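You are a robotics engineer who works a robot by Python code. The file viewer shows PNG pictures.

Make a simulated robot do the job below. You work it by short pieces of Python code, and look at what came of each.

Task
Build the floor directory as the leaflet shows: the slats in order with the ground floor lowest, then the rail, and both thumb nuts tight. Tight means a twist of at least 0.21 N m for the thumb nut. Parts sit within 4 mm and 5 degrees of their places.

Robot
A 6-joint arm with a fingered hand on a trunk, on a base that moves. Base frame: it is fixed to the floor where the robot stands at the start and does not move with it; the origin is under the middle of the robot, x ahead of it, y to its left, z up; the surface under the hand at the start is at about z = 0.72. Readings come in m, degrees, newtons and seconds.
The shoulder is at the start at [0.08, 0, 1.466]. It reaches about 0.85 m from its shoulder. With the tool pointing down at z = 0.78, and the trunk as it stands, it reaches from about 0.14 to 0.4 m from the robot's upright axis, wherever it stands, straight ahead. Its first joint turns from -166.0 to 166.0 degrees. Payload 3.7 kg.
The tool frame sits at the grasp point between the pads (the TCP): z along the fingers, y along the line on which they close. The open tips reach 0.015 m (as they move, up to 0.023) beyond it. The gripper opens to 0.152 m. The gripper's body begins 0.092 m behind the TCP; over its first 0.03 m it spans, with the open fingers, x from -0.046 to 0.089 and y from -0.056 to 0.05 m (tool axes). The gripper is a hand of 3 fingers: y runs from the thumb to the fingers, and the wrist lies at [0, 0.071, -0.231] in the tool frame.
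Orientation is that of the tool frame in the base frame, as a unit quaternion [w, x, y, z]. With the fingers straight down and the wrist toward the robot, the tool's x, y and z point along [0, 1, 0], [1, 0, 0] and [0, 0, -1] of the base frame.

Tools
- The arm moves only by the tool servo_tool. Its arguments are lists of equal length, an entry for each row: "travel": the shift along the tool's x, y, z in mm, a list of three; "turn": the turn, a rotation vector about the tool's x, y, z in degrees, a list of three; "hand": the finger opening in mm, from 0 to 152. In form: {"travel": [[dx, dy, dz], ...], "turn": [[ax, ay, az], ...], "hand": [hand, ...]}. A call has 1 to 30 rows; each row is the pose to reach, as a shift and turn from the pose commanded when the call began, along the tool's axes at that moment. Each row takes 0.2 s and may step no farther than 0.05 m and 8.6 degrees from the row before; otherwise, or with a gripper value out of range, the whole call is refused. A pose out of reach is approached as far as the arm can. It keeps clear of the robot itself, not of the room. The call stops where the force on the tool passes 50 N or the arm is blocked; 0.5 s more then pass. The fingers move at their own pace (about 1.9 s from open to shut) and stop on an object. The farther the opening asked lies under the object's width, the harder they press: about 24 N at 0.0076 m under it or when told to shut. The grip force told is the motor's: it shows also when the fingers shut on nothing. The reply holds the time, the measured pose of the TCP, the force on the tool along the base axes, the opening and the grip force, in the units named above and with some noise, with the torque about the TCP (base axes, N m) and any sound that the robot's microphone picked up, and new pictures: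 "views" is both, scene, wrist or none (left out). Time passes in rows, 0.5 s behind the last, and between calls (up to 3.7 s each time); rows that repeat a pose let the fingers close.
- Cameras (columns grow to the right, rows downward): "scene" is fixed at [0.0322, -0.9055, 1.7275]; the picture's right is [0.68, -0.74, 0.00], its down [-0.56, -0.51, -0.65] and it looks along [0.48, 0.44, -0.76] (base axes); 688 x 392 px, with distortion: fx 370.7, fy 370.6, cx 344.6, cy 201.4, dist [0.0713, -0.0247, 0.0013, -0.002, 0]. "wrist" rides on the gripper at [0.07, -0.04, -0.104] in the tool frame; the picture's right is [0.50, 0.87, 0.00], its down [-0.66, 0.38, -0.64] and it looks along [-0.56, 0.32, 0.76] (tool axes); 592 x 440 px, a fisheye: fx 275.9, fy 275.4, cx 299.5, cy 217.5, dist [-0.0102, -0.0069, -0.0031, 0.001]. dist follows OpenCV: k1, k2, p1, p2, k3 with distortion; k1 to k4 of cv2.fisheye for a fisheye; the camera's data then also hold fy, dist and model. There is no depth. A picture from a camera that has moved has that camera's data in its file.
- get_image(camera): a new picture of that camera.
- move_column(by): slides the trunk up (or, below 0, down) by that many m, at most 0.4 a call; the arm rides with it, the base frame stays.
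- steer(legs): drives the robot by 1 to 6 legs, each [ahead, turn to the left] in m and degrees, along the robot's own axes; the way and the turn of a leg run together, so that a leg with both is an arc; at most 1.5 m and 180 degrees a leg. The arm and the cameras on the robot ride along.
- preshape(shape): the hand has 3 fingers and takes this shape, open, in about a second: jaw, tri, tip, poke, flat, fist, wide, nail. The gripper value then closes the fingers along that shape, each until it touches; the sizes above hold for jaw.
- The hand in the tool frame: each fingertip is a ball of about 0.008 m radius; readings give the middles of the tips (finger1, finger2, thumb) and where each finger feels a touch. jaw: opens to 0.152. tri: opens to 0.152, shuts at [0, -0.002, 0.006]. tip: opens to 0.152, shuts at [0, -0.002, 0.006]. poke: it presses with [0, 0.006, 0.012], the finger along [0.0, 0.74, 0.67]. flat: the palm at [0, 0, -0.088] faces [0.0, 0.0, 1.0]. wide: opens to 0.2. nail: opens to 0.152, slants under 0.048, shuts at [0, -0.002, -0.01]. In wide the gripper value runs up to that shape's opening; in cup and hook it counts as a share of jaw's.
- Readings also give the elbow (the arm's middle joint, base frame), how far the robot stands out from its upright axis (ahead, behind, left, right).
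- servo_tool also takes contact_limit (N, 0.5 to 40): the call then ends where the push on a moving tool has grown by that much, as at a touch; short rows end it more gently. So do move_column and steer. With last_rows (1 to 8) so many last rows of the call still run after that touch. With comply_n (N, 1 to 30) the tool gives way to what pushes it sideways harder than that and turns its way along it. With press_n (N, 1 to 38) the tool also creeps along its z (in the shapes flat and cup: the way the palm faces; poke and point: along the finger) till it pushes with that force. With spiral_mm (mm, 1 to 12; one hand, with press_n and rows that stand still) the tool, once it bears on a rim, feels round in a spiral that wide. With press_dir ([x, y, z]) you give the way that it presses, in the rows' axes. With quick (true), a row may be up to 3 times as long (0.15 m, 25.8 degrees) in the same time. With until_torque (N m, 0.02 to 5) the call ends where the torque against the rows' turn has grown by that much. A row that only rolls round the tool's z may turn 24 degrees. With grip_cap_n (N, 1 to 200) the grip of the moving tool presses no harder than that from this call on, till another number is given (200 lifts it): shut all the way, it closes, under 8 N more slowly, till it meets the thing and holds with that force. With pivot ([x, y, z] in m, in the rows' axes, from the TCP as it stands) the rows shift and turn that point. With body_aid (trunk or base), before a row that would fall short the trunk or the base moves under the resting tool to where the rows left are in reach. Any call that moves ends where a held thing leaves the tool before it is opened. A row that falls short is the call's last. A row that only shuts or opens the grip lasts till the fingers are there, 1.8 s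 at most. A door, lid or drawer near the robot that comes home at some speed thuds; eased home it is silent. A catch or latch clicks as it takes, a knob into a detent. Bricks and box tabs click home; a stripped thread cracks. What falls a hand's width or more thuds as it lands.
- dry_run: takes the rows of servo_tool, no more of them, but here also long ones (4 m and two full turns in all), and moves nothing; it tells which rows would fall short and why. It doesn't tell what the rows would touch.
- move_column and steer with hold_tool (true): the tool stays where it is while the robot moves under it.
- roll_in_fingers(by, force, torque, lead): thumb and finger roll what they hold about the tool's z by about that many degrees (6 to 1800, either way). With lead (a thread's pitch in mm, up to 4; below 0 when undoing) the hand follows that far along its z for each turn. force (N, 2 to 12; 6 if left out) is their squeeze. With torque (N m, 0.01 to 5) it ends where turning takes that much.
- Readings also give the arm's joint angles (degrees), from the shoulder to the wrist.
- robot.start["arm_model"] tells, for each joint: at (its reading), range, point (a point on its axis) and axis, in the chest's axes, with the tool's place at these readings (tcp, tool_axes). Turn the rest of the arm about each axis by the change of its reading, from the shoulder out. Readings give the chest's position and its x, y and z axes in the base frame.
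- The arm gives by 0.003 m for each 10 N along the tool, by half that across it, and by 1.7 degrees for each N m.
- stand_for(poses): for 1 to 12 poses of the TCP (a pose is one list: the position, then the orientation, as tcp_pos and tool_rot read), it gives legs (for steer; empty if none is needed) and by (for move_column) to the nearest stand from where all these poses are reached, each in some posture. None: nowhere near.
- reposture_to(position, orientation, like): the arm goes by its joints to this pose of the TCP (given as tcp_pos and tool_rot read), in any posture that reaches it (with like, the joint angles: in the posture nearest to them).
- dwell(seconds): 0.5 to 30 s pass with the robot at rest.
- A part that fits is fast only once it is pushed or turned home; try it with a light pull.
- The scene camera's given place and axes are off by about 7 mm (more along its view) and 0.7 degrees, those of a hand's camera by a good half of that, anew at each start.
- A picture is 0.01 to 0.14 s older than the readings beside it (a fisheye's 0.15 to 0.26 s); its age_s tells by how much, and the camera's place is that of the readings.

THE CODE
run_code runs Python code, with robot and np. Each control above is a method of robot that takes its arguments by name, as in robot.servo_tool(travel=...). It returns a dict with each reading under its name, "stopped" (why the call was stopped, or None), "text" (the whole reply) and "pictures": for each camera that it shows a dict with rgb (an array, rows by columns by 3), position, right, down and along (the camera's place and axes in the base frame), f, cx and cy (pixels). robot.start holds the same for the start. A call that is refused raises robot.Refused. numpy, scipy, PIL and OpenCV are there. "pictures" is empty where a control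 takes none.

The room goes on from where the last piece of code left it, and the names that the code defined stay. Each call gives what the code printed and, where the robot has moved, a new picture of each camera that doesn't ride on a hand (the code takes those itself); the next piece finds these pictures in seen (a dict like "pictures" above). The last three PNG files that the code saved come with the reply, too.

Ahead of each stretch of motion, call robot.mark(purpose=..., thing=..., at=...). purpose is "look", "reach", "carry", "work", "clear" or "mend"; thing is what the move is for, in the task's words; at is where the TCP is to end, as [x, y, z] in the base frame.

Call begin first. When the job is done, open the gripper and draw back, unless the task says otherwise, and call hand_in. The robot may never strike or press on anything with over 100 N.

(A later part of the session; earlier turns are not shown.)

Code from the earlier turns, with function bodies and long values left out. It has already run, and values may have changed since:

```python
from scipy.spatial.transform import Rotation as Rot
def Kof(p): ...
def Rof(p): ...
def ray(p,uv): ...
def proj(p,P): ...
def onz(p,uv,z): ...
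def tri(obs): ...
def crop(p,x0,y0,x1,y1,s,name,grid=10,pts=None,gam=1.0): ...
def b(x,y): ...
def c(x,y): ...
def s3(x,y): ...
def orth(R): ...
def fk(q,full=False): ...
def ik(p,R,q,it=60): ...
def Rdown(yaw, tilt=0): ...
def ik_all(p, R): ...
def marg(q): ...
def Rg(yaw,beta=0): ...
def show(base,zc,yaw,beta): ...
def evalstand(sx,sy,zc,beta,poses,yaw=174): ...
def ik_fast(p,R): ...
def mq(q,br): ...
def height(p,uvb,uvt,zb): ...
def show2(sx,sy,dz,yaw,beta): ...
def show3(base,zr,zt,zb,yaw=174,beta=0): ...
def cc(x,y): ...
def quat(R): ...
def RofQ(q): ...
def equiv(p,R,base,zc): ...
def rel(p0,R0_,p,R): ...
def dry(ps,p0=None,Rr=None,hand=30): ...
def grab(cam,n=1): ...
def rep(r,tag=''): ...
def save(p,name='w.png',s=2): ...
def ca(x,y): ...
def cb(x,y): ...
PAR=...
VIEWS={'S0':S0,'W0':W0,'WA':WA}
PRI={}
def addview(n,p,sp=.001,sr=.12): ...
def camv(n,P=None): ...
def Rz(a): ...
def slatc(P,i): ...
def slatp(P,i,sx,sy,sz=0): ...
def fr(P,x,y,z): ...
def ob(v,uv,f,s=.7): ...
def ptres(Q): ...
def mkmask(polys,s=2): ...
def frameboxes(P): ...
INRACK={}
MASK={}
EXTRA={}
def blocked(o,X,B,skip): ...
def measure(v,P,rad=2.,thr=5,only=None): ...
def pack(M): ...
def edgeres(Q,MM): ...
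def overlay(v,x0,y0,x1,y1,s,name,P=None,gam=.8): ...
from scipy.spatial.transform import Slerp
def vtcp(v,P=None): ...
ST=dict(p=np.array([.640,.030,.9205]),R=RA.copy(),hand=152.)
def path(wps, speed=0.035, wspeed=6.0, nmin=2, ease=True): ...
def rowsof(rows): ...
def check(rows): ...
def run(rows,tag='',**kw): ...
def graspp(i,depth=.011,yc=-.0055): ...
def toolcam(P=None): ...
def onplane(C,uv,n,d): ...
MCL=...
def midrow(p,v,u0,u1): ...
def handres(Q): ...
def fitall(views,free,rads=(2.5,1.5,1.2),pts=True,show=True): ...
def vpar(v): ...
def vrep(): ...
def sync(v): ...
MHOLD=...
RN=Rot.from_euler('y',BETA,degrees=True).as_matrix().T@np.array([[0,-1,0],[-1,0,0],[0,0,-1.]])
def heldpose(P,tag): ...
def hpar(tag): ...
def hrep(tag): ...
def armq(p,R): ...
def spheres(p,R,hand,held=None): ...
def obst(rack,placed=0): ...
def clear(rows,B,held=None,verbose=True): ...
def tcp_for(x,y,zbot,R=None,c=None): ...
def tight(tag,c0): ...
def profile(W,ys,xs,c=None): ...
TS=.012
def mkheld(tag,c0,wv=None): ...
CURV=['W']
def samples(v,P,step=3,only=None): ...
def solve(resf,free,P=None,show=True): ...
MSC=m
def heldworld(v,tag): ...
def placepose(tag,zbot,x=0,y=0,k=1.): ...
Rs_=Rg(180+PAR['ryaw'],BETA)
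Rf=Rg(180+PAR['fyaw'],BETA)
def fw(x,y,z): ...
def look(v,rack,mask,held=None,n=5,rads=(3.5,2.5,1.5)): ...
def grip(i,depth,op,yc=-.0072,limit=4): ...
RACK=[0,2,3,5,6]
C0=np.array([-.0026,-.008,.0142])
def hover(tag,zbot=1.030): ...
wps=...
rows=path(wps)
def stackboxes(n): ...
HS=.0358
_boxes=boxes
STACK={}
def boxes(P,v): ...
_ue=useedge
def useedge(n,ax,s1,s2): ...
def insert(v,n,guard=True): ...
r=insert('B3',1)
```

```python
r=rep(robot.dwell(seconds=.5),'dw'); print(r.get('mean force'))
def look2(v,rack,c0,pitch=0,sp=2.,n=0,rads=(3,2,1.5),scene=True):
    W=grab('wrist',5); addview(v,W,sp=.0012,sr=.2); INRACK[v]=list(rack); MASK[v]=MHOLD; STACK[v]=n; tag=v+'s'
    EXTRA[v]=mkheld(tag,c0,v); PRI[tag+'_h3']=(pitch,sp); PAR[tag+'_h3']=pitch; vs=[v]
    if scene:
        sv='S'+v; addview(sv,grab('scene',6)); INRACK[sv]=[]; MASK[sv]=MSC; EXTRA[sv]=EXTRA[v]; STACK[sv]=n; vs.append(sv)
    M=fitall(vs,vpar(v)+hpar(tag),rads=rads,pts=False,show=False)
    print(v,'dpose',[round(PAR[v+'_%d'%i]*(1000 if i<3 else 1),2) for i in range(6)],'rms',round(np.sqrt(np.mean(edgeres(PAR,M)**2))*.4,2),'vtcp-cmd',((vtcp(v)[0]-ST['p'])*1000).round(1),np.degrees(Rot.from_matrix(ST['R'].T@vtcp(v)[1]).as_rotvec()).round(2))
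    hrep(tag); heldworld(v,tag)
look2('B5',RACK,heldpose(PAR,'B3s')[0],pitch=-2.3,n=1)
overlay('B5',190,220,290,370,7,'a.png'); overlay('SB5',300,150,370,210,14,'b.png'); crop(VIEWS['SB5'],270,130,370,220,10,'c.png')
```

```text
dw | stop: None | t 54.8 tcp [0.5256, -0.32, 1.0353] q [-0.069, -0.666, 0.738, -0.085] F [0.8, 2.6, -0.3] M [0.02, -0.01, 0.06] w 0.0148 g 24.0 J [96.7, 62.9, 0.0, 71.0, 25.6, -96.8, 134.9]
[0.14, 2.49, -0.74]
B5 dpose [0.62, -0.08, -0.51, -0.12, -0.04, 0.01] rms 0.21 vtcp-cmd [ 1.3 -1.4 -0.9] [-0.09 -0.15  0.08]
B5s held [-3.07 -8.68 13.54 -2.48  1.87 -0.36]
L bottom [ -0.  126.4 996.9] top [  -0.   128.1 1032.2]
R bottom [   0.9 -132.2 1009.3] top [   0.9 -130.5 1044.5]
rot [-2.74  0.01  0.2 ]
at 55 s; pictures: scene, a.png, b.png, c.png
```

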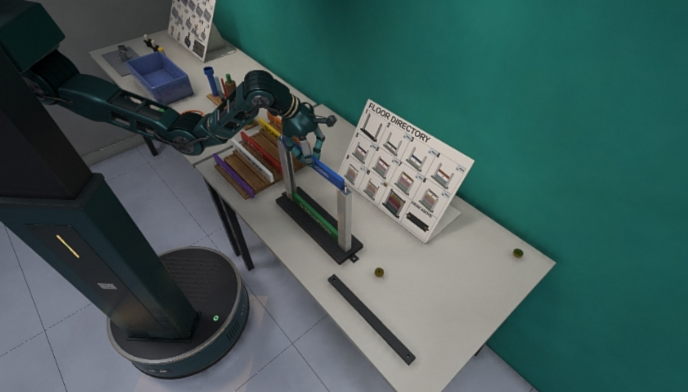

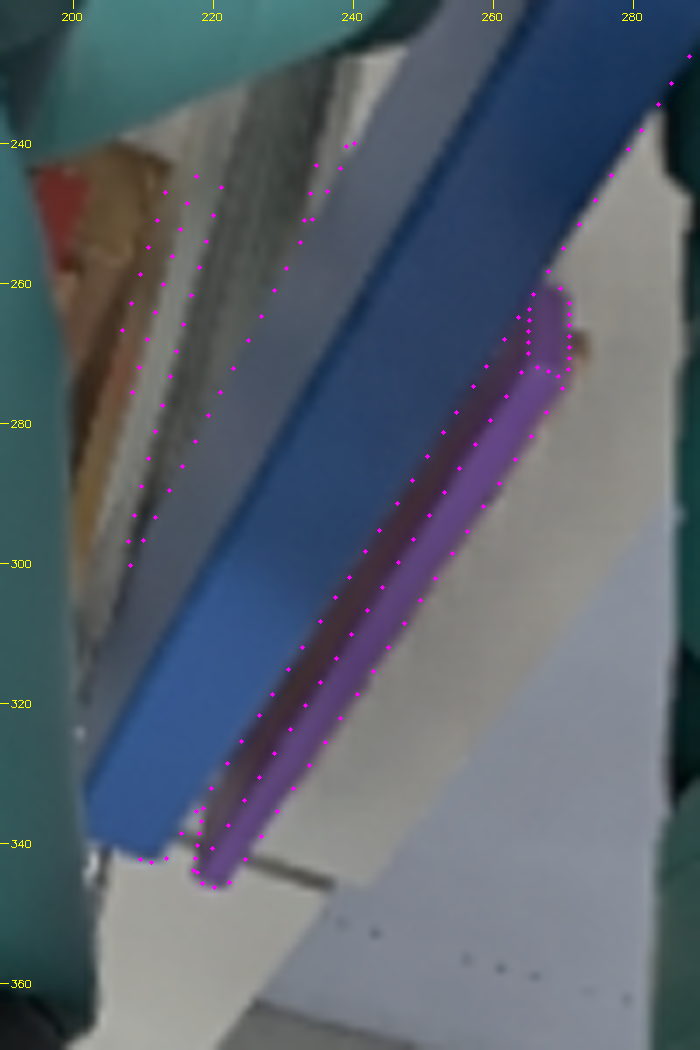

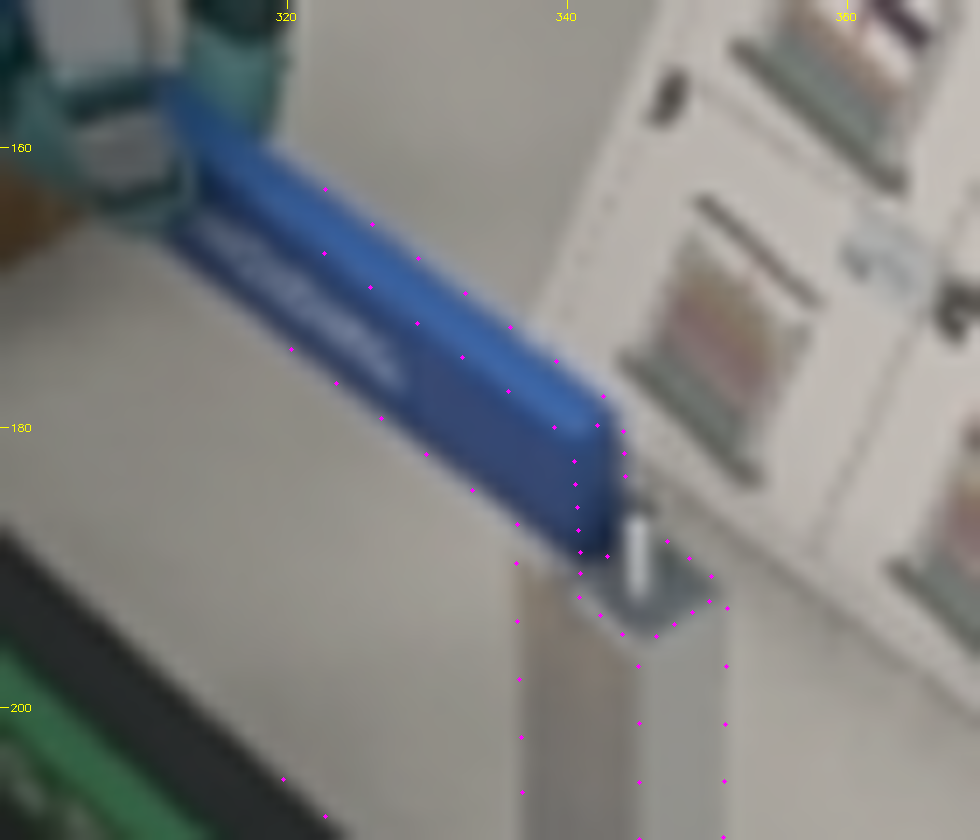

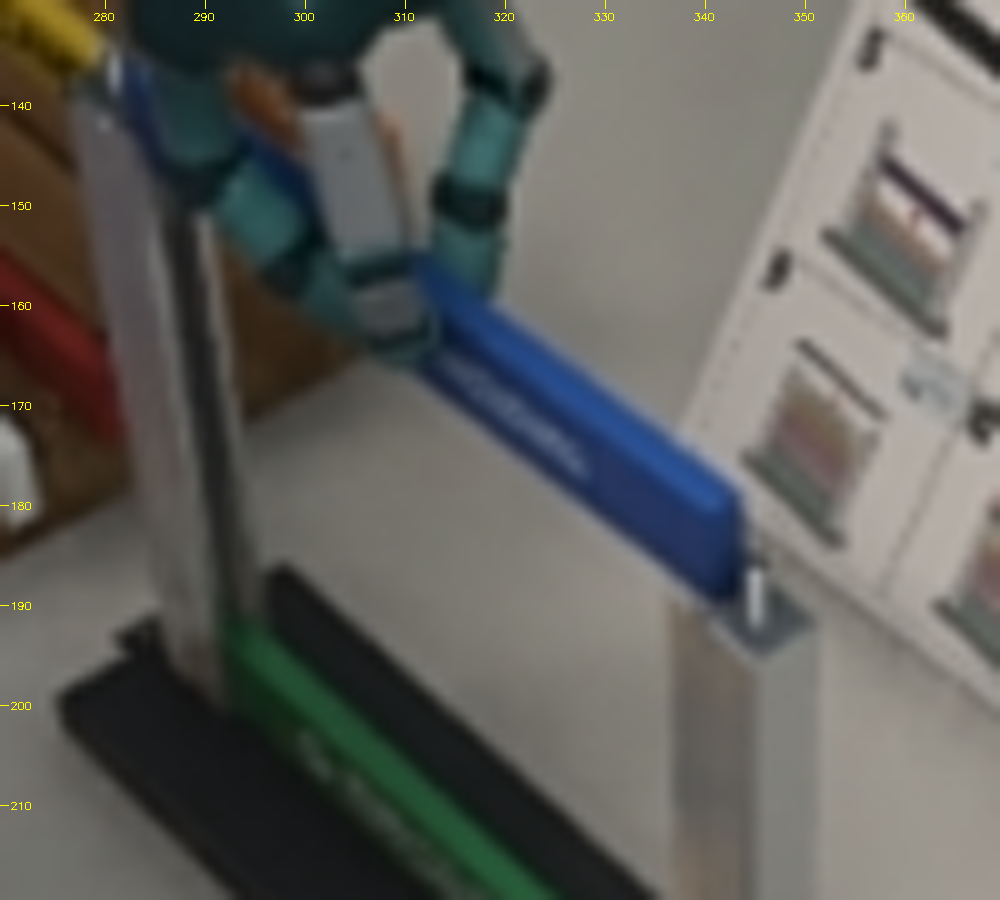

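```python
sync('B5'); tag='B5s'
robot.mark(purpose='mend',thing='blue slat (floor 1)',at=placepose(tag,.992)[0].tolist())
p1=ST['p']+fw(-.0003,.002,0)
rows=[(p1,ST['R'].copy(),0)]; pT,RT=placepose(tag,1.002,y=.0002)
sl=Slerp([0,1],Rot.from_matrix([ST['R'],RT]))
rows+=[(p1+(pT-p1)*s,sl(s).as_matrix(),0) for s in(.33,.67,1)]+[(pT-[0,0,z],RT,0) for z in(.004,.008,.012)]
r=run(rows,'mend',contact_limit=4)
r=rep(robot.dwell(seconds=.5),'dw'); print(r.get('mean force'))
look2('B6',RACK,heldpose(PAR,'B5s')[0],pitch=-2.3,n=1); overlay('B6',190,220,290,370,7,'a.png'); crop(VIEWS['SB6'],270,130,370,220,10,'c.png')
```

```text
mend | stop: None | t 56.7 tcp [0.5256, -0.3189, 1.0226] q [-0.052, -0.666, 0.741, -0.069] F [1.8, -1.1, -1.2] M [-0.01, 0.0, 0.0] w 0.0148 g 23.8 J [97.4, 62.6, 0.0, 69.1, 27.3, -96.3, 135.4]
dw | stop: None | t 57.2 tcp [0.5257, -0.3186, 1.0226] q [-0.052, -0.667, 0.741, -0.068] F [2.3, -0.2, -0.9] M [-0.01, -0.03, 0.0] w 0.0148 g 23.9 J [97.4, 62.5, 0.0, 69.1, 27.3, -96.4, 135.4]
[1.34, -0.65, -1.42]
B6 dpose [1.58, -0.5, 0.28, -0.09, -0.04, -0.01] rms 0.2 vtcp-cmd [-1.   0.1  0.7] [ 0.02  0.11 -0.12]
B6s held [-3.18 -8.78 13.41 -1.05  1.49 -0.59]
L bottom [ -0.6 130.1 993.8] top [  -0.8  129.3 1029. ]
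R bottom [  -1.  -128.7  987.8] top [  -1.3 -129.5 1023.1]
rot [ 1.32 -0.38 -0.1 ]
at 57 s; pictures: scene, a.png, c.png
```

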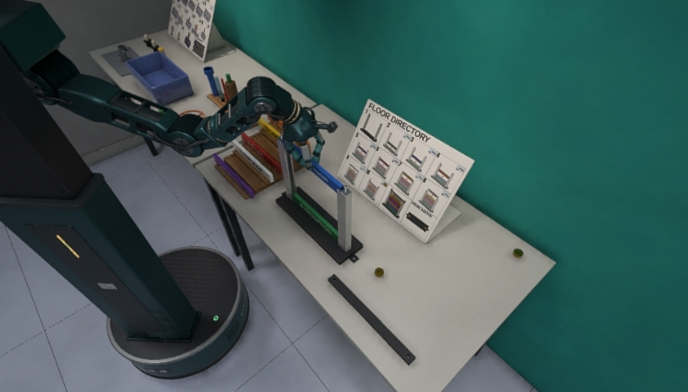

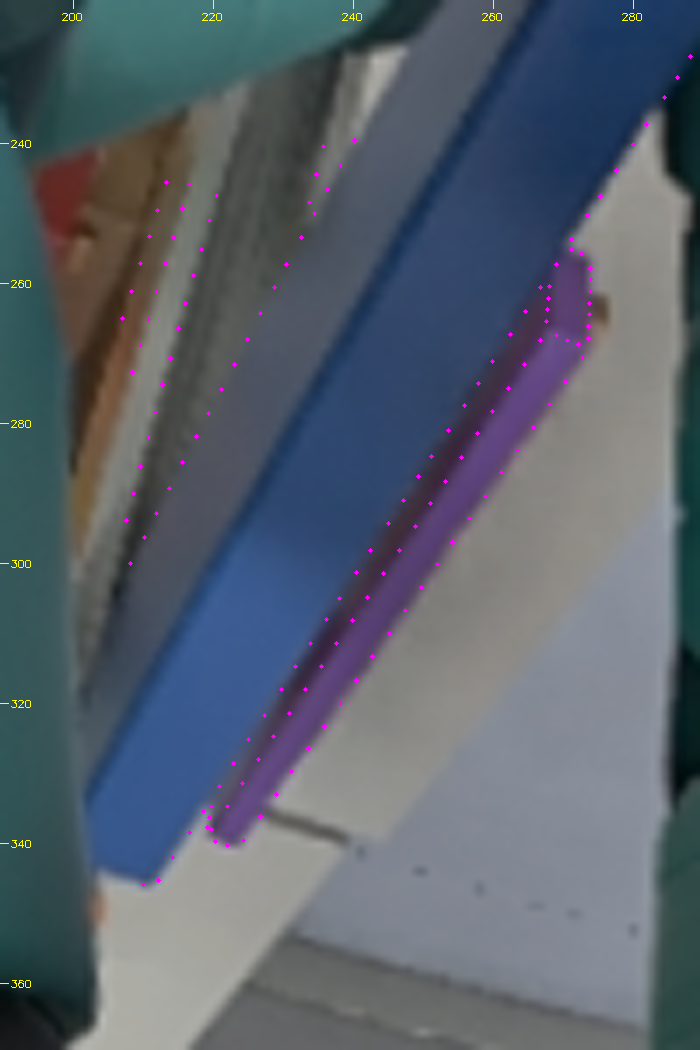

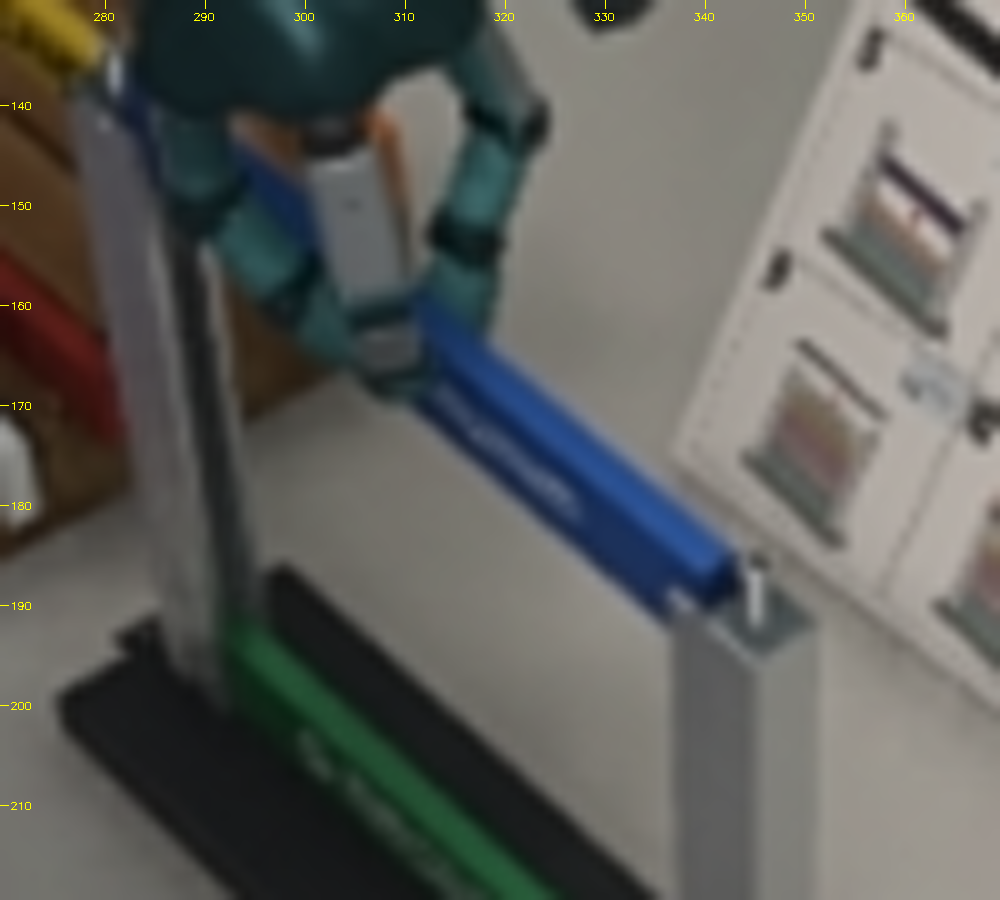

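```python
sync('B6'); tag='B6s'; PAR[tag+'_h3']=-.8; zs=PAR['zb']+HS
robot.mark(purpose='carry',thing='blue slat (floor 1)',at=placepose(tag,zs)[0].tolist())
r=run(path([(*placepose(tag,.978,y=.0001),0),(*placepose(tag,zs+.005,x=.0006,y=.0001),0)],speed=.018),'slide')
if not r['stopped'] and abs(r['ft_force'][2])<5:
    r=run(path([(*placepose(tag,zs-.005,x=.0006,y=.0001),0)],speed=.002,ease=False),'seat',contact_limit=3)
r=rep(robot.dwell(seconds=.5),'dw'); print(r.get('mean force'))
look2('B7',RACK,heldpose(PAR,'B6s')[0],pitch=-.8,n=1,scene=False); overlay('B7',130,0,560,400,3,'a.png'); crop(grab('scene',4),250,110,390,270,6,'b.png')
```

```text
slide | stop: None | t 60.4 tcp [0.528, -0.3196, 0.8299] q [-0.064, -0.666, 0.74, -0.074] F [-0.5, -0.3, -1.4] M [0.05, -0.01, 0.02] w 0.0149 g 23.8 J [96.8, 47.3, 0.0, 57.8, 27.2, -71.9, 122.9]
seat | stop: stopped in row 4: the force on the tool changed by as much as was asked; the commanded pose now lies on the row's line, as far along as the tool got | t 61.6 tcp [0.5267, -0.3194, 0.8268] q [-0.063, -0.666, 0.74, -0.075] F [0.6, -0.6, 0.7] M [0.03, 0.0, -0.01] w 0.0149 g 23.6 J [96.7, 47.2, 0.0, 57.4, 27.3, -71.4, 122.7]
clock: 61.6
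tcp_pos: [0.5267, -0.3194, 0.8268]
tool_rot: [-0.063, -0.666, 0.74, -0.075]
ft_force: [0.6, -0.6, 0.7]
moment: [0.03, 0.0, -0.01]
gripper_width: 0.0149
finger_force: 23.6
shape: jaw
fingertips: [[0.0047, 0.0023, 0.0058], [-0.006, 0.0033, 0.0014], [-0.0003, -0.0187, 0.0059]]
touch: [-, -, [-0.0004, -0.0149, 0.006]]
joint angles: [96.7, 47.2, 0.0, 57.4, 27.3, -71.4, 122.7]
elbow: [0.3164, -0.0438, 1.0188]
joints allow a turn about the tool's z of: [40.0, -40.0]
trunk travel left (down, up): [-0.586, 0.254]
robot x, y, heading: [0.1104, 0.1406, 38.4]
stands out: [0.268, 0.268, 0.304, 
dw | stop: None | t 62.1 tcp [0.5263, -0.3189, 0.8268] q [-0.063, -0.666, 0.74, -0.075] F [0.8, 0.2, -0.7] M [0.02, 0.01, -0.02] w 0.0149 g 23.6 J [96.8, 46.9, 0.0, 57.9, 27.3, -71.6, 122.8]
[-0.25, -0.18, 0.12]
B7 dpose [0.78, -1.09, -0.12, -0.25, -0.02, 0.04] rms 0.23 vtcp-cmd [ 0.6 -0.4 -0.2] [-0.15 -0.17  0.03]
B7s held [-3.05 -8.98 13.6   0.43  2.   -0.63]
L bottom [  0.9 129.7 798.5] top [  1.3 128.8 833.8]
R bottom [   0.1 -129.1  791.9] top [   0.5 -130.   827.1]
rot [ 1.48  0.61 -0.16]
at 62 s; pictures: scene, a.png, b.png
```

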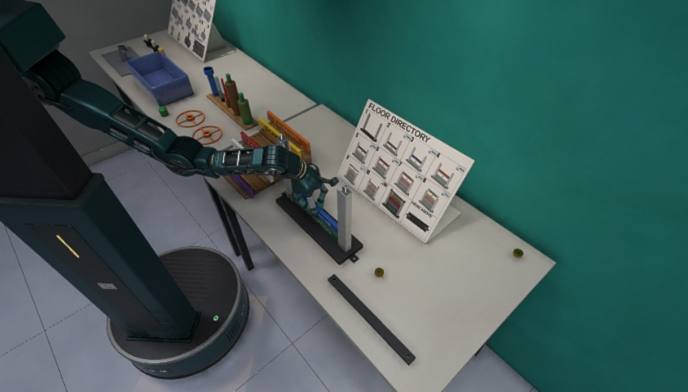

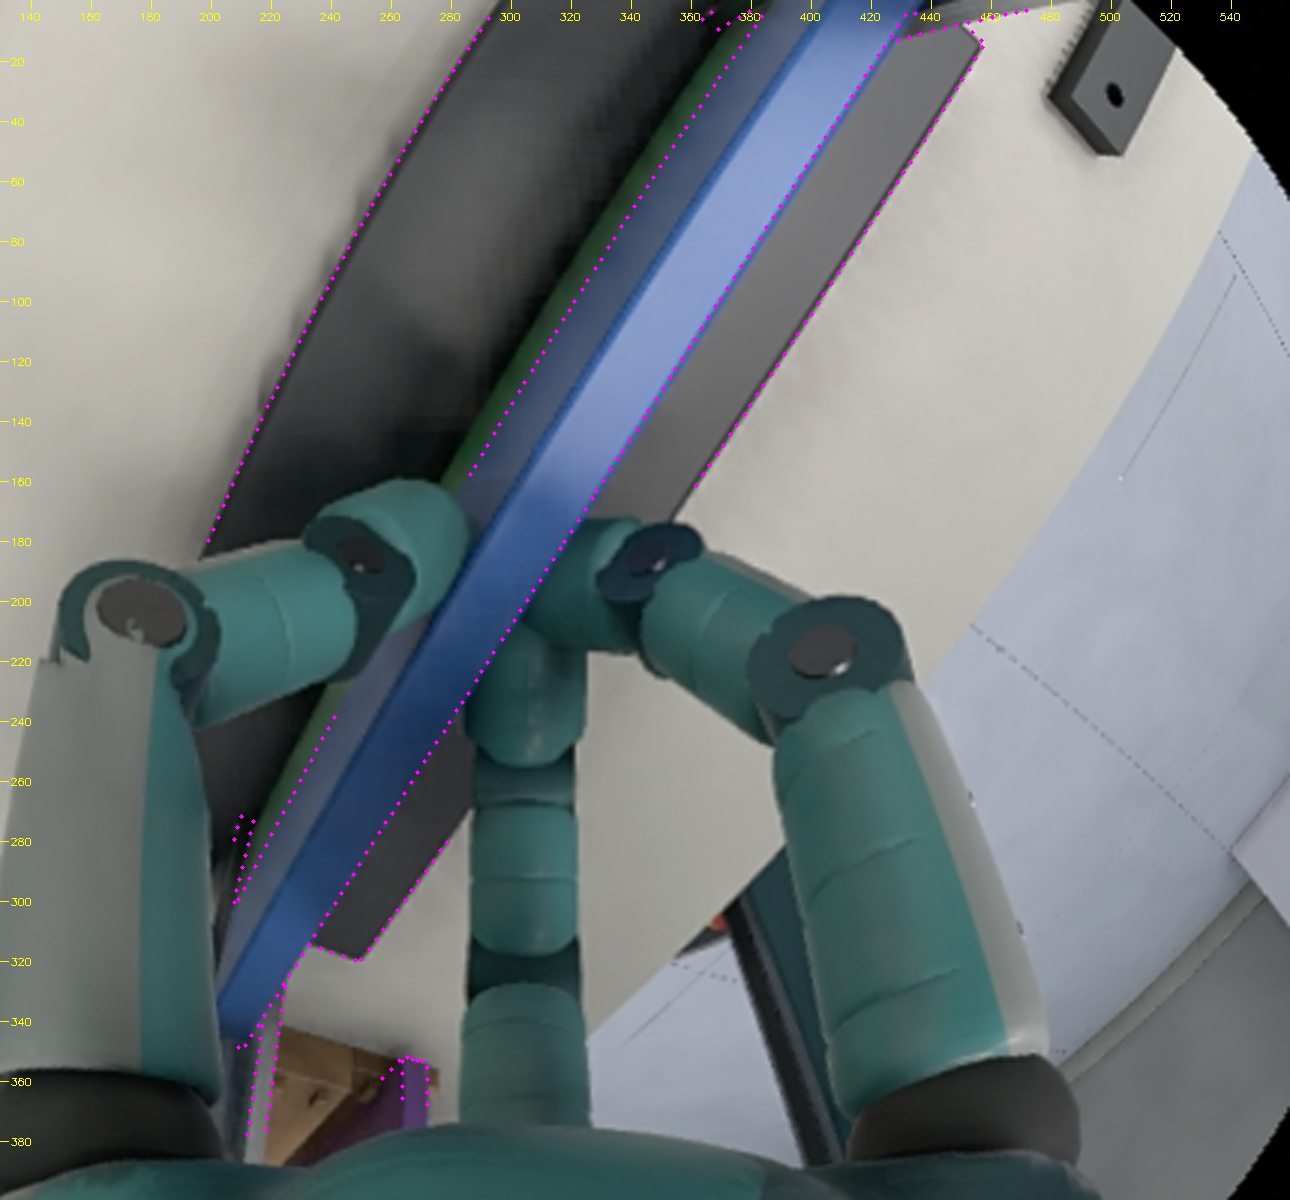

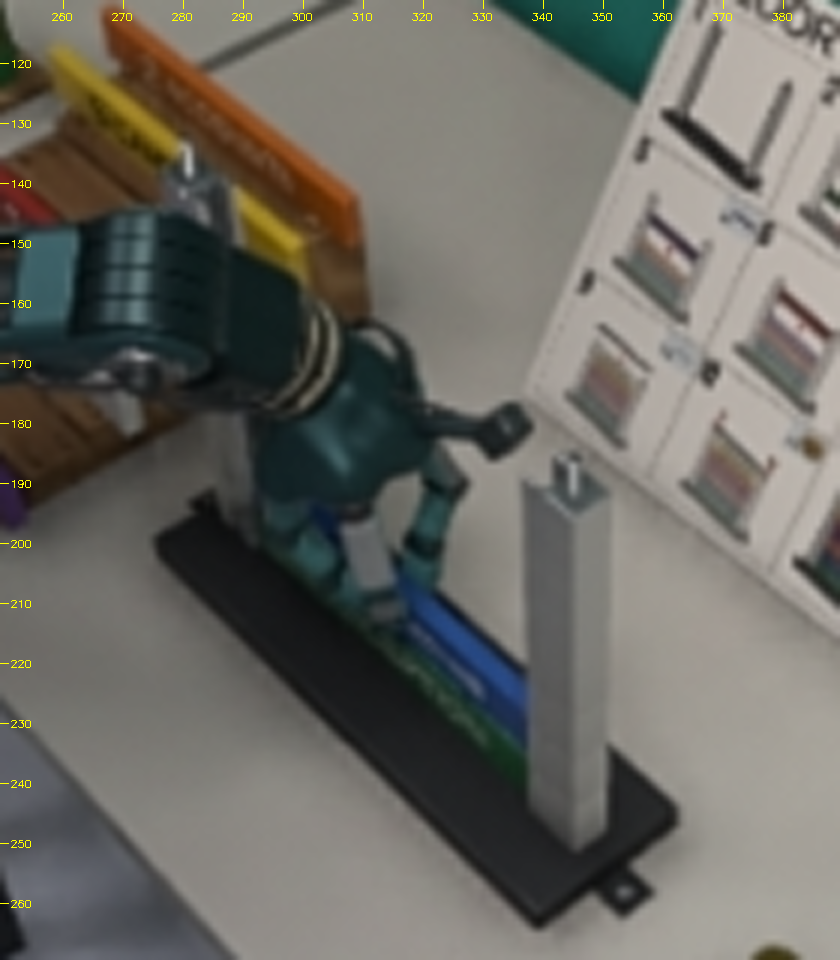

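```python
HS=.036; sync('B7'); NPL=2
p0=ST['p'].copy(); R0_=ST['R'].copy(); pg=graspp(6,.011,-.006)
def F_(x,y,z): return fr(PAR,x,y,z)
wps=[(p0+[0,0,.035],R0_,34),(F_(-.075,.02,p0[2]+.062),Rf,34),(F_(-.115,.115,.90),Rf,32),(F_(-.085,.245,.905),Rf,32),(F_(.03,.335,.91),Rs_,32),(pg+[-.02,0,.047],Rs_,32),(pg+[0,0,.03],Rs_,32)]
rows=path(wps,speed=.04); clear(rows,obst(RACK,2)); check(rows)
```

```text
[ 0.527 -0.32   0.842] clr -9 ('finger', 'stack') [ 97.  48.  59.  27. -74. 124.]
[ 0.522 -0.318  0.869] clr 14 ('finger', 'stack') [ 97.  48.  64.  26. -79. 126.]
[ 0.479 -0.302  0.884] clr 33 ('finger', 'stack') [100.  43.  79.  26. -88. 128.]
[ 0.455 -0.278  0.892] clr 39 ('palm', 'wallFL') [101.  38.  90.  26. -95. 130.]
[ 0.441 -0.239  0.897] clr 39 ('palm', 'wallFL') [ 100.   33.  102.   26. -101.  134.]
[ 0.434 -0.197  0.9  ] clr 38 ('finger', 'wallFL') [  98.   28.  113.   26. -105.  138.]
[ 0.439 -0.157  0.902] clr 39 ('finger', 'postL') [  94.   25.  120.   24. -108.  142.]
[ 0.452 -0.116  0.903] clr 33 ('cam', 'postL') [  88.   22.  126.   20. -110.  146.]
[ 0.47  -0.08   0.904] clr 28 ('cam', 'postL') [  81.   21.  129.   16. -110.  150.]
[ 0.491 -0.052  0.906] clr 35 ('cam', 'postL') [  75.   21.  130.   11. -110.  153.]
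[ 0.523 -0.026  0.908] clr 54 ('cam', 'postL') [  68.   23.  127.    6. -108.  157.]
[ 0.561 -0.005  0.909] clr 72 ('finger', 'slat3') [  62.   26.  121.    2. -106.  160.]
[0.599 0.009 0.91 ] clr 68 ('finger', 'slat3') [  58.   29.  114.   -1. -102.  162.]
[0.639 0.017 0.909] clr 49 ('finger', 'slat5') [ 55.  33. 105.  -3. -97. 164.]
[0.68  0.022 0.905] clr 35 ('finger', 'slat6') [ 53.  38.  94.  -4. -91. 166.]
[0.711 0.023 0.894] clr 21 ('finger', 'slat6') [ 52.  42.  84.  -5. -85. 167.]
[0.721 0.023 0.884] clr 10 ('finger', 'slat6') [ 51.  42.  80.  -5. -81. 168.]
dry: 17 every row is in reach
at 62 s; pictures: scene
```

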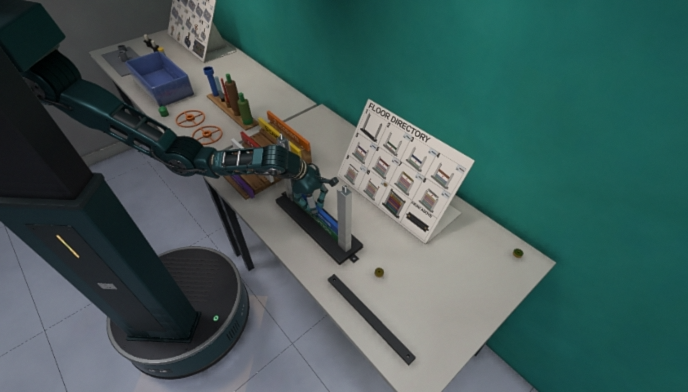

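```python
robot.mark(purpose='clear',thing='blue slat (floor 1)',at=(p0+[0,0,.035]).tolist())
r=run([(p0,R0_,34)],'open')
robot.mark(purpose='reach',thing='orange slat (floor 2)',at=pg.tolist())
wps[3]=(F_(-.088,.255,.903),Rf,32)
r=run(path(wps,speed=.04),'toorange'); robot.dwell(seconds=.5)
look('O1',RACK,MCL); overlay('O1',70,0,540,380,2,'a.png'); crop(grab('scene',4),250,110,390,270,6,'b.png')
```

```text
open | stop: None | t 63.6 tcp [0.5268, -0.3192, 0.8258] q [-0.063, -0.666, 0.74, -0.075] F [-0.1, -0.1, -0.2] M [0.03, -0.01, -0.01] w 0.034 g 0.0 J [96.8, 46.9, 0.0, 57.9, 27.2, -71.6, 122.7]
toorange | stop: None | t 67.7 tcp [0.7199, 0.0275, 0.8861] q [-0.08, -0.664, 0.74, -0.069] F [-0.4, -0.1, -0.6] M [-0.04, 0.03, 0.01] w 0.032 g 0.1 J [50.9, 42.1, 0.0, 81.2, -5.3, -82.1, 168.1]
O1 dpose [-0.4, 0.64, 0.18, -0.04, -0.01, -0.01] rms 0.22 vtcp-cmd [-0.1  3.4  0.5] [ 0.08  0.24 -0.1 ]
at 68 s; pictures: scene, a.png, b.png
```

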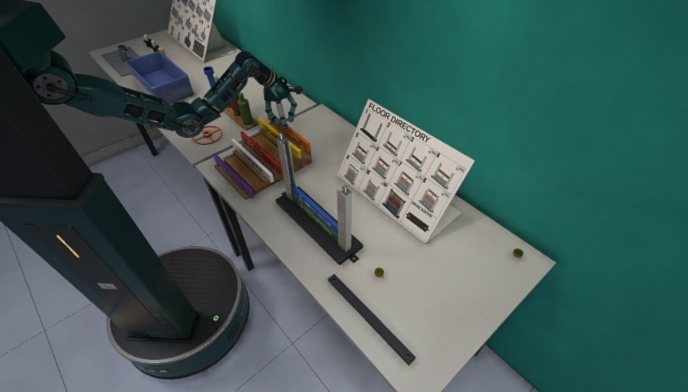

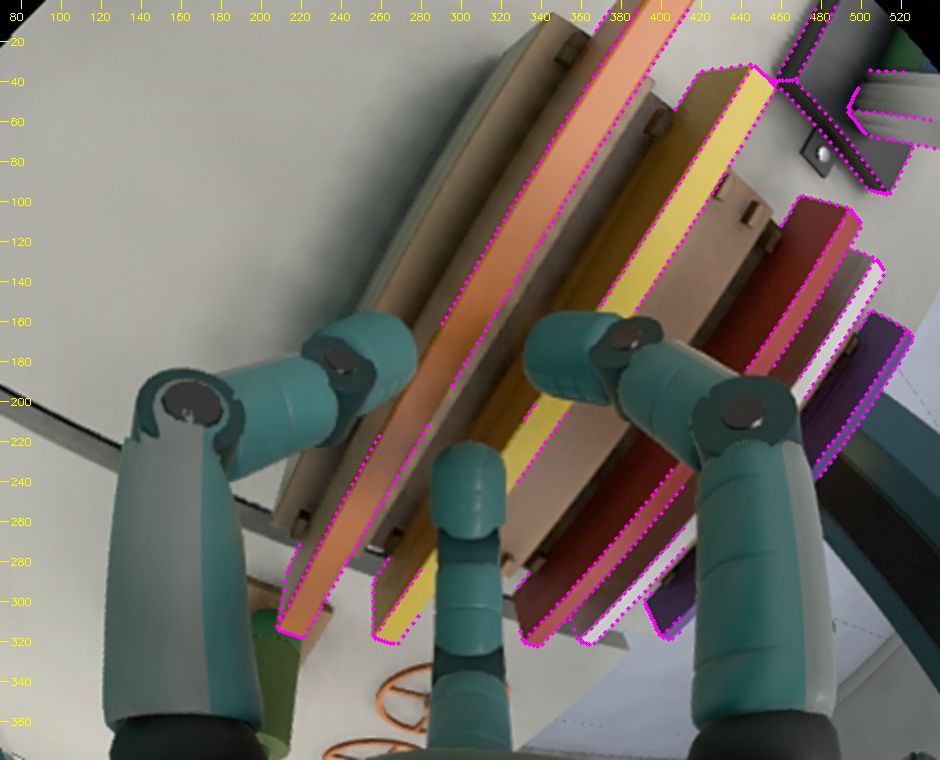

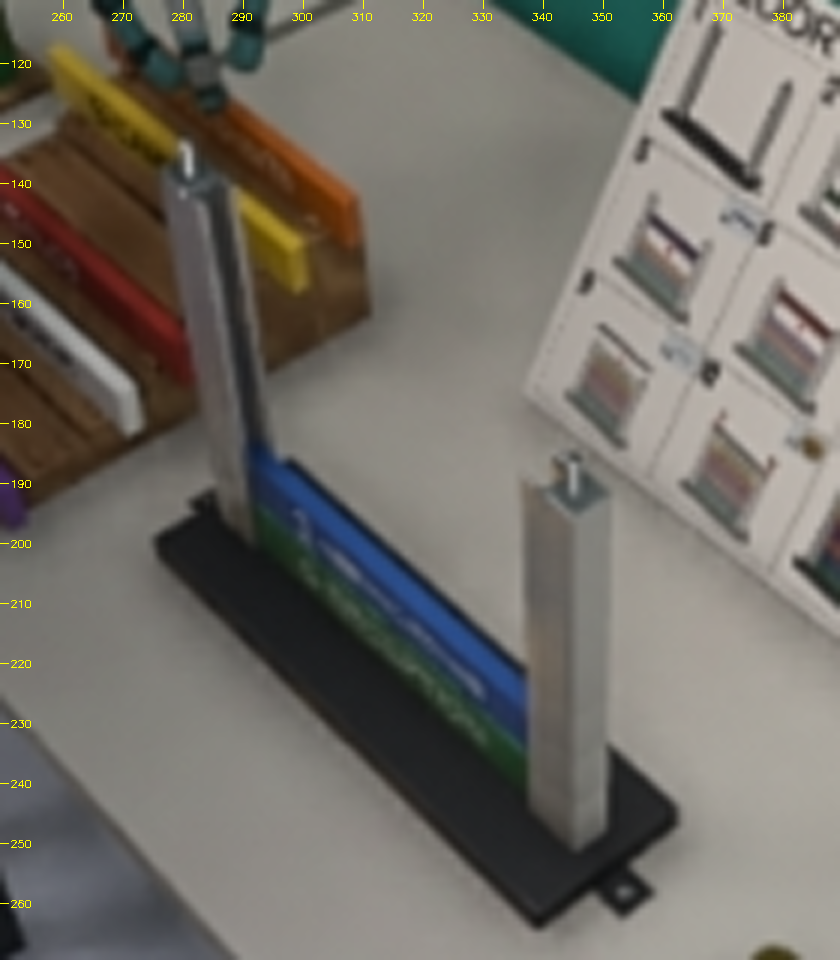

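```python
def grip(i,depth,op,yc,shut):
    pg=graspp(i,depth,yc); d=ST['p'][2]-pg[2]
    rows=path([(pg+[0,0,d*.55],Rs_,op),(pg,Rs_,op)],speed=.012); rows=[(p,R,op) for p,R,h in rows]
    r=run(rows,'down',contact_limit=4)
    if r['stopped'] is not None: return None
    r=run([(pg,Rs_,shut)]*3,'close'); print(r['fingertips'],r.get('touch'))
    return Rs_.T@(slatc(PAR,i)-[0,0,PAR['h']/2]-pg)
sync('O1'); cH=grip(6,.011,32,-.006,11); print(cH)
W=grab('wrist',4); crop(W,150,100,450,360,4,'a.png')
```

```text
down | stop: None | t 69.9 tcp [0.7211, 0.0208, 0.8528] q [-0.079, -0.664, 0.74, -0.071] F [0.3, -0.3, 1.0] M [0.01, 0.03, -0.01] w 0.032 g 0.0 J [51.6, 40.2, 0.0, 77.5, -5.0, -76.4, 168.0]
close | stop: None | t 71.6 tcp [0.7202, 0.0207, 0.8524] q [-0.079, -0.664, 0.74, -0.071] F [-3.9, -1.5, 0.4] M [-0.01, 0.05, 0.02] w 0.0173 g 20.1 J [51.5, 40.1, 0.0, 77.5, -5.0, -76.5, 168.1]
[[0.0073, 0.0041, 0.0032], [-0.0068, 0.0043, 0.0025], [0.0006, -0.0189, 0.0059]] [[0.0068, -0.001, 0.0078], [-0.0072, -0.001, 0.0068], [0.0003, -0.0139, 0.006]]
[-0.0014 -0.006   0.0125]
at 72 s; pictures: scene, a.png
```

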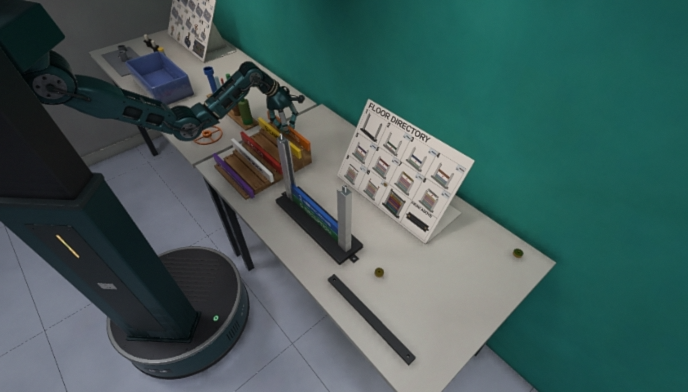

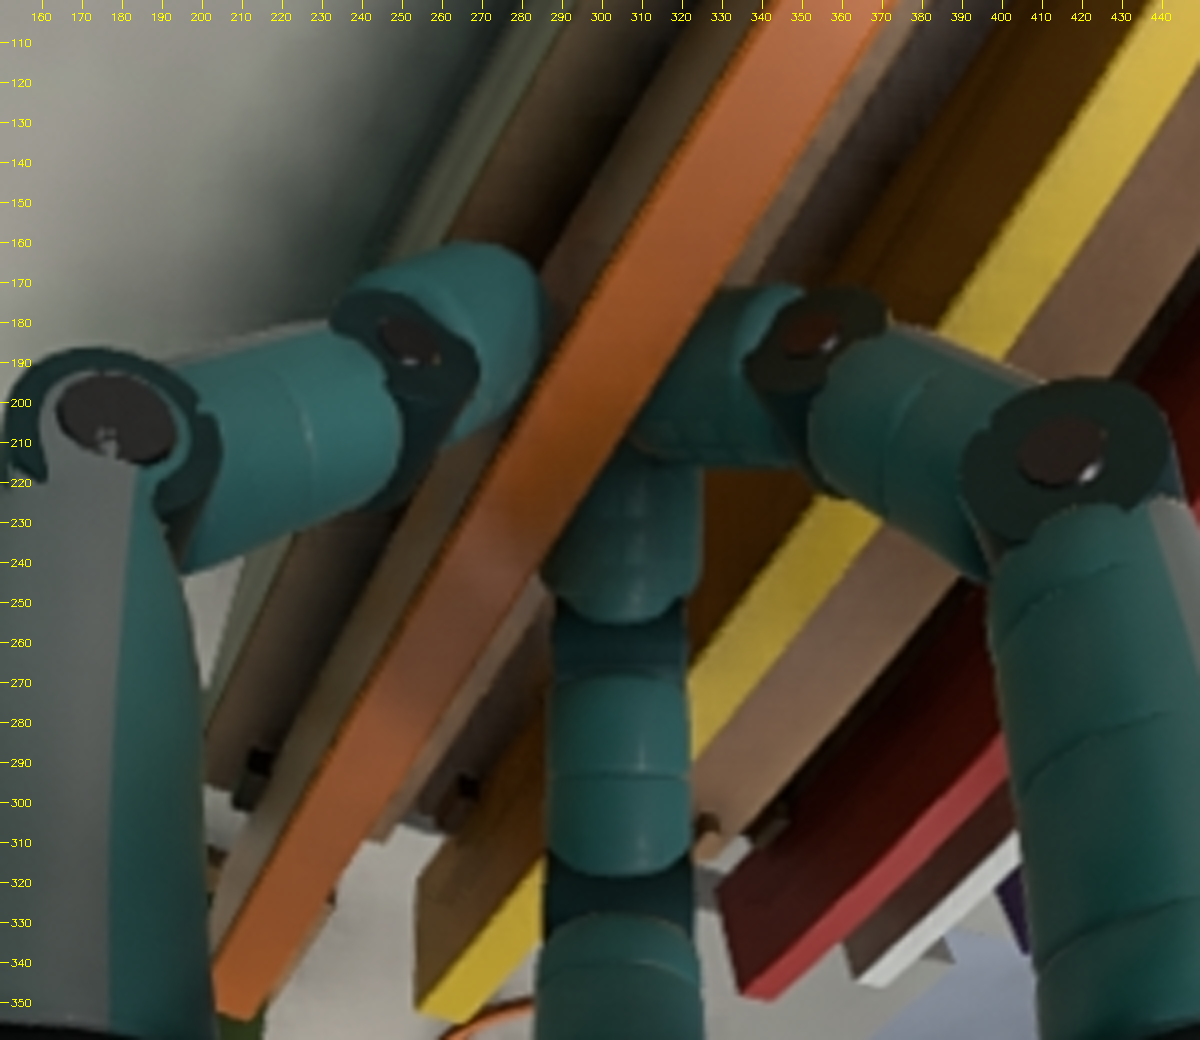

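```python
def gripfit(v,i):
    RACK.remove(i) if i in RACK else None
    W=grab('wrist',4); addview(v,W,sp=.0012,sr=.2); INRACK[v]=list(RACK); MASK[v]=MHOLD; STACK[v]=NPL
    p,R=vtcp(v); EXTRA[v]=mkheld(v+'s',R.T@(slatc(PAR,i)-[0,0,PAR['h']/2]-p),v)
    for rad in(3.5,2.5,1.5):
        M={v:pack(measure(v,PAR,rad=rad,only=lambda n:n!='held'))}; solve(lambda Q:edgeres(Q,M),vpar(v),show=False)
    p,R=vtcp(v); c_=R.T@(slatc(PAR,i)-[0,0,PAR['h']/2]-p); a=np.degrees(Rot.from_matrix(RN.T@R.T@Rz(PAR['ryaw'])).as_rotvec())
    print(v,'vtcp-cmd',((p-ST['p'])*1000).round(1),'in hand',(c_*1000).round(1),a.round(2),'n',len(M[v]['w'])); return c_,a
cH,aH=gripfit('O2',6); C0=np.array([cH[0],-.0079,cH[2]])
GRIPW=11
def nomtag(tag,c0,pitch=0):
    mkheld(tag,c0); PAR[tag+'_h4']=1.4; PAR[tag+'_h3']=pitch; return tag
tg=nomtag('nom',C0,aH[0]); pg=ST['p'].copy()
def carry(pre,tg,n):
    wps=pre+[(tcp_for(.062,.13,1.003),Rf,GRIPW),(tcp_for(.032,.025,1.04),Rf,GRIPW),(*placepose(tg,1.042),GRIPW)]
    rows=path(wps,speed=.036); rows+=[(*placepose(tg,z),GRIPW) for z in(1.036,1.029,1.024,1.022)]
    print('clr',(clear(rows,obst(RACK,n),True,False)*1000).round()); check(rows); return rows
rows=carry([(pg+[-.0015,0,.012],Rs_,11),(pg+[-.002,0,.045],Rs_,11),(tcp_for(.11,.27,.925),Rf,11)],tg,2)
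```

```text
O2 vtcp-cmd [-0.3 -2.3 -1.4] in hand [-3.4 -6.1 10.6] [ 0.3   0.05 -0.15] n 575
clr [ 3. 25. 45. 55. 67. 72. 50. 39. 34. 28. 27. 37. 27. 12. 12. 11.  9.  9.  9.]
dry: 19 every row is in reach
at 72 s; pictures: scene
```

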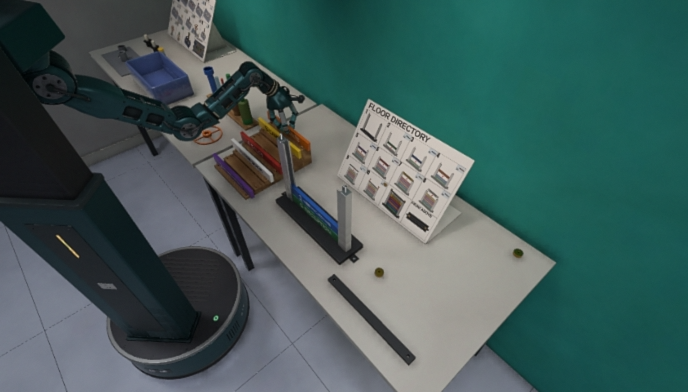

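```python
robot.mark(purpose='carry',thing='orange slat (floor 2)',at=placepose(tg,PAR['zb']+2*HS)[0].tolist())
r=run(rows,'carry'); print(r['fingertips'],r.get('touch')); robot.dwell(seconds=.5)
look2('O3',RACK,C0,pitch=aH[0],sp=.4,n=2); overlay('O3',130,0,480,380,3,'a.png'); overlay('SO3',300,150,370,210,14,'b.png')
```

```text
carry | stop: None | t 75.9 tcp [0.5278, -0.3225, 1.048] q [-0.073, -0.663, 0.741, -0.08] F [-1.2, 0.7, -1.4] M [-0.01, -0.01, -0.01] w 0.0185 g 23.6 J [96.5, 65.0, 0.0, 69.8, 24.8, -97.8, 135.5]
[[0.0073, 0.0041, 0.0032], [-0.0068, 0.0043, 0.0025], [0.0001, -0.018, 0.0046]] [[0.0068, -0.001, 0.0057], [-0.0066, -0.0019, 0.0056], [0.0001, -0.0129, 0.0049]]
O3 dpose [-1.31, 0.31, 3.0, 0.2, 0.25, 0.02] rms 0.2 vtcp-cmd [ 0.  -1.5 -4.2] [-0.22  0.38 -0.27]
O3s held [-3.63 -7.64  9.65  0.46 -0.07  0.3 ]
L bottom [  -0.9  128.3 1018.1] top [  -1.7  128.4 1053.4]
R bottom [   1.4 -130.6 1019.1] top [   0.7 -130.5 1054.4]
rot [-0.23 -1.2   0.53]
at 76 s; pictures: scene, a.png, b.png
```

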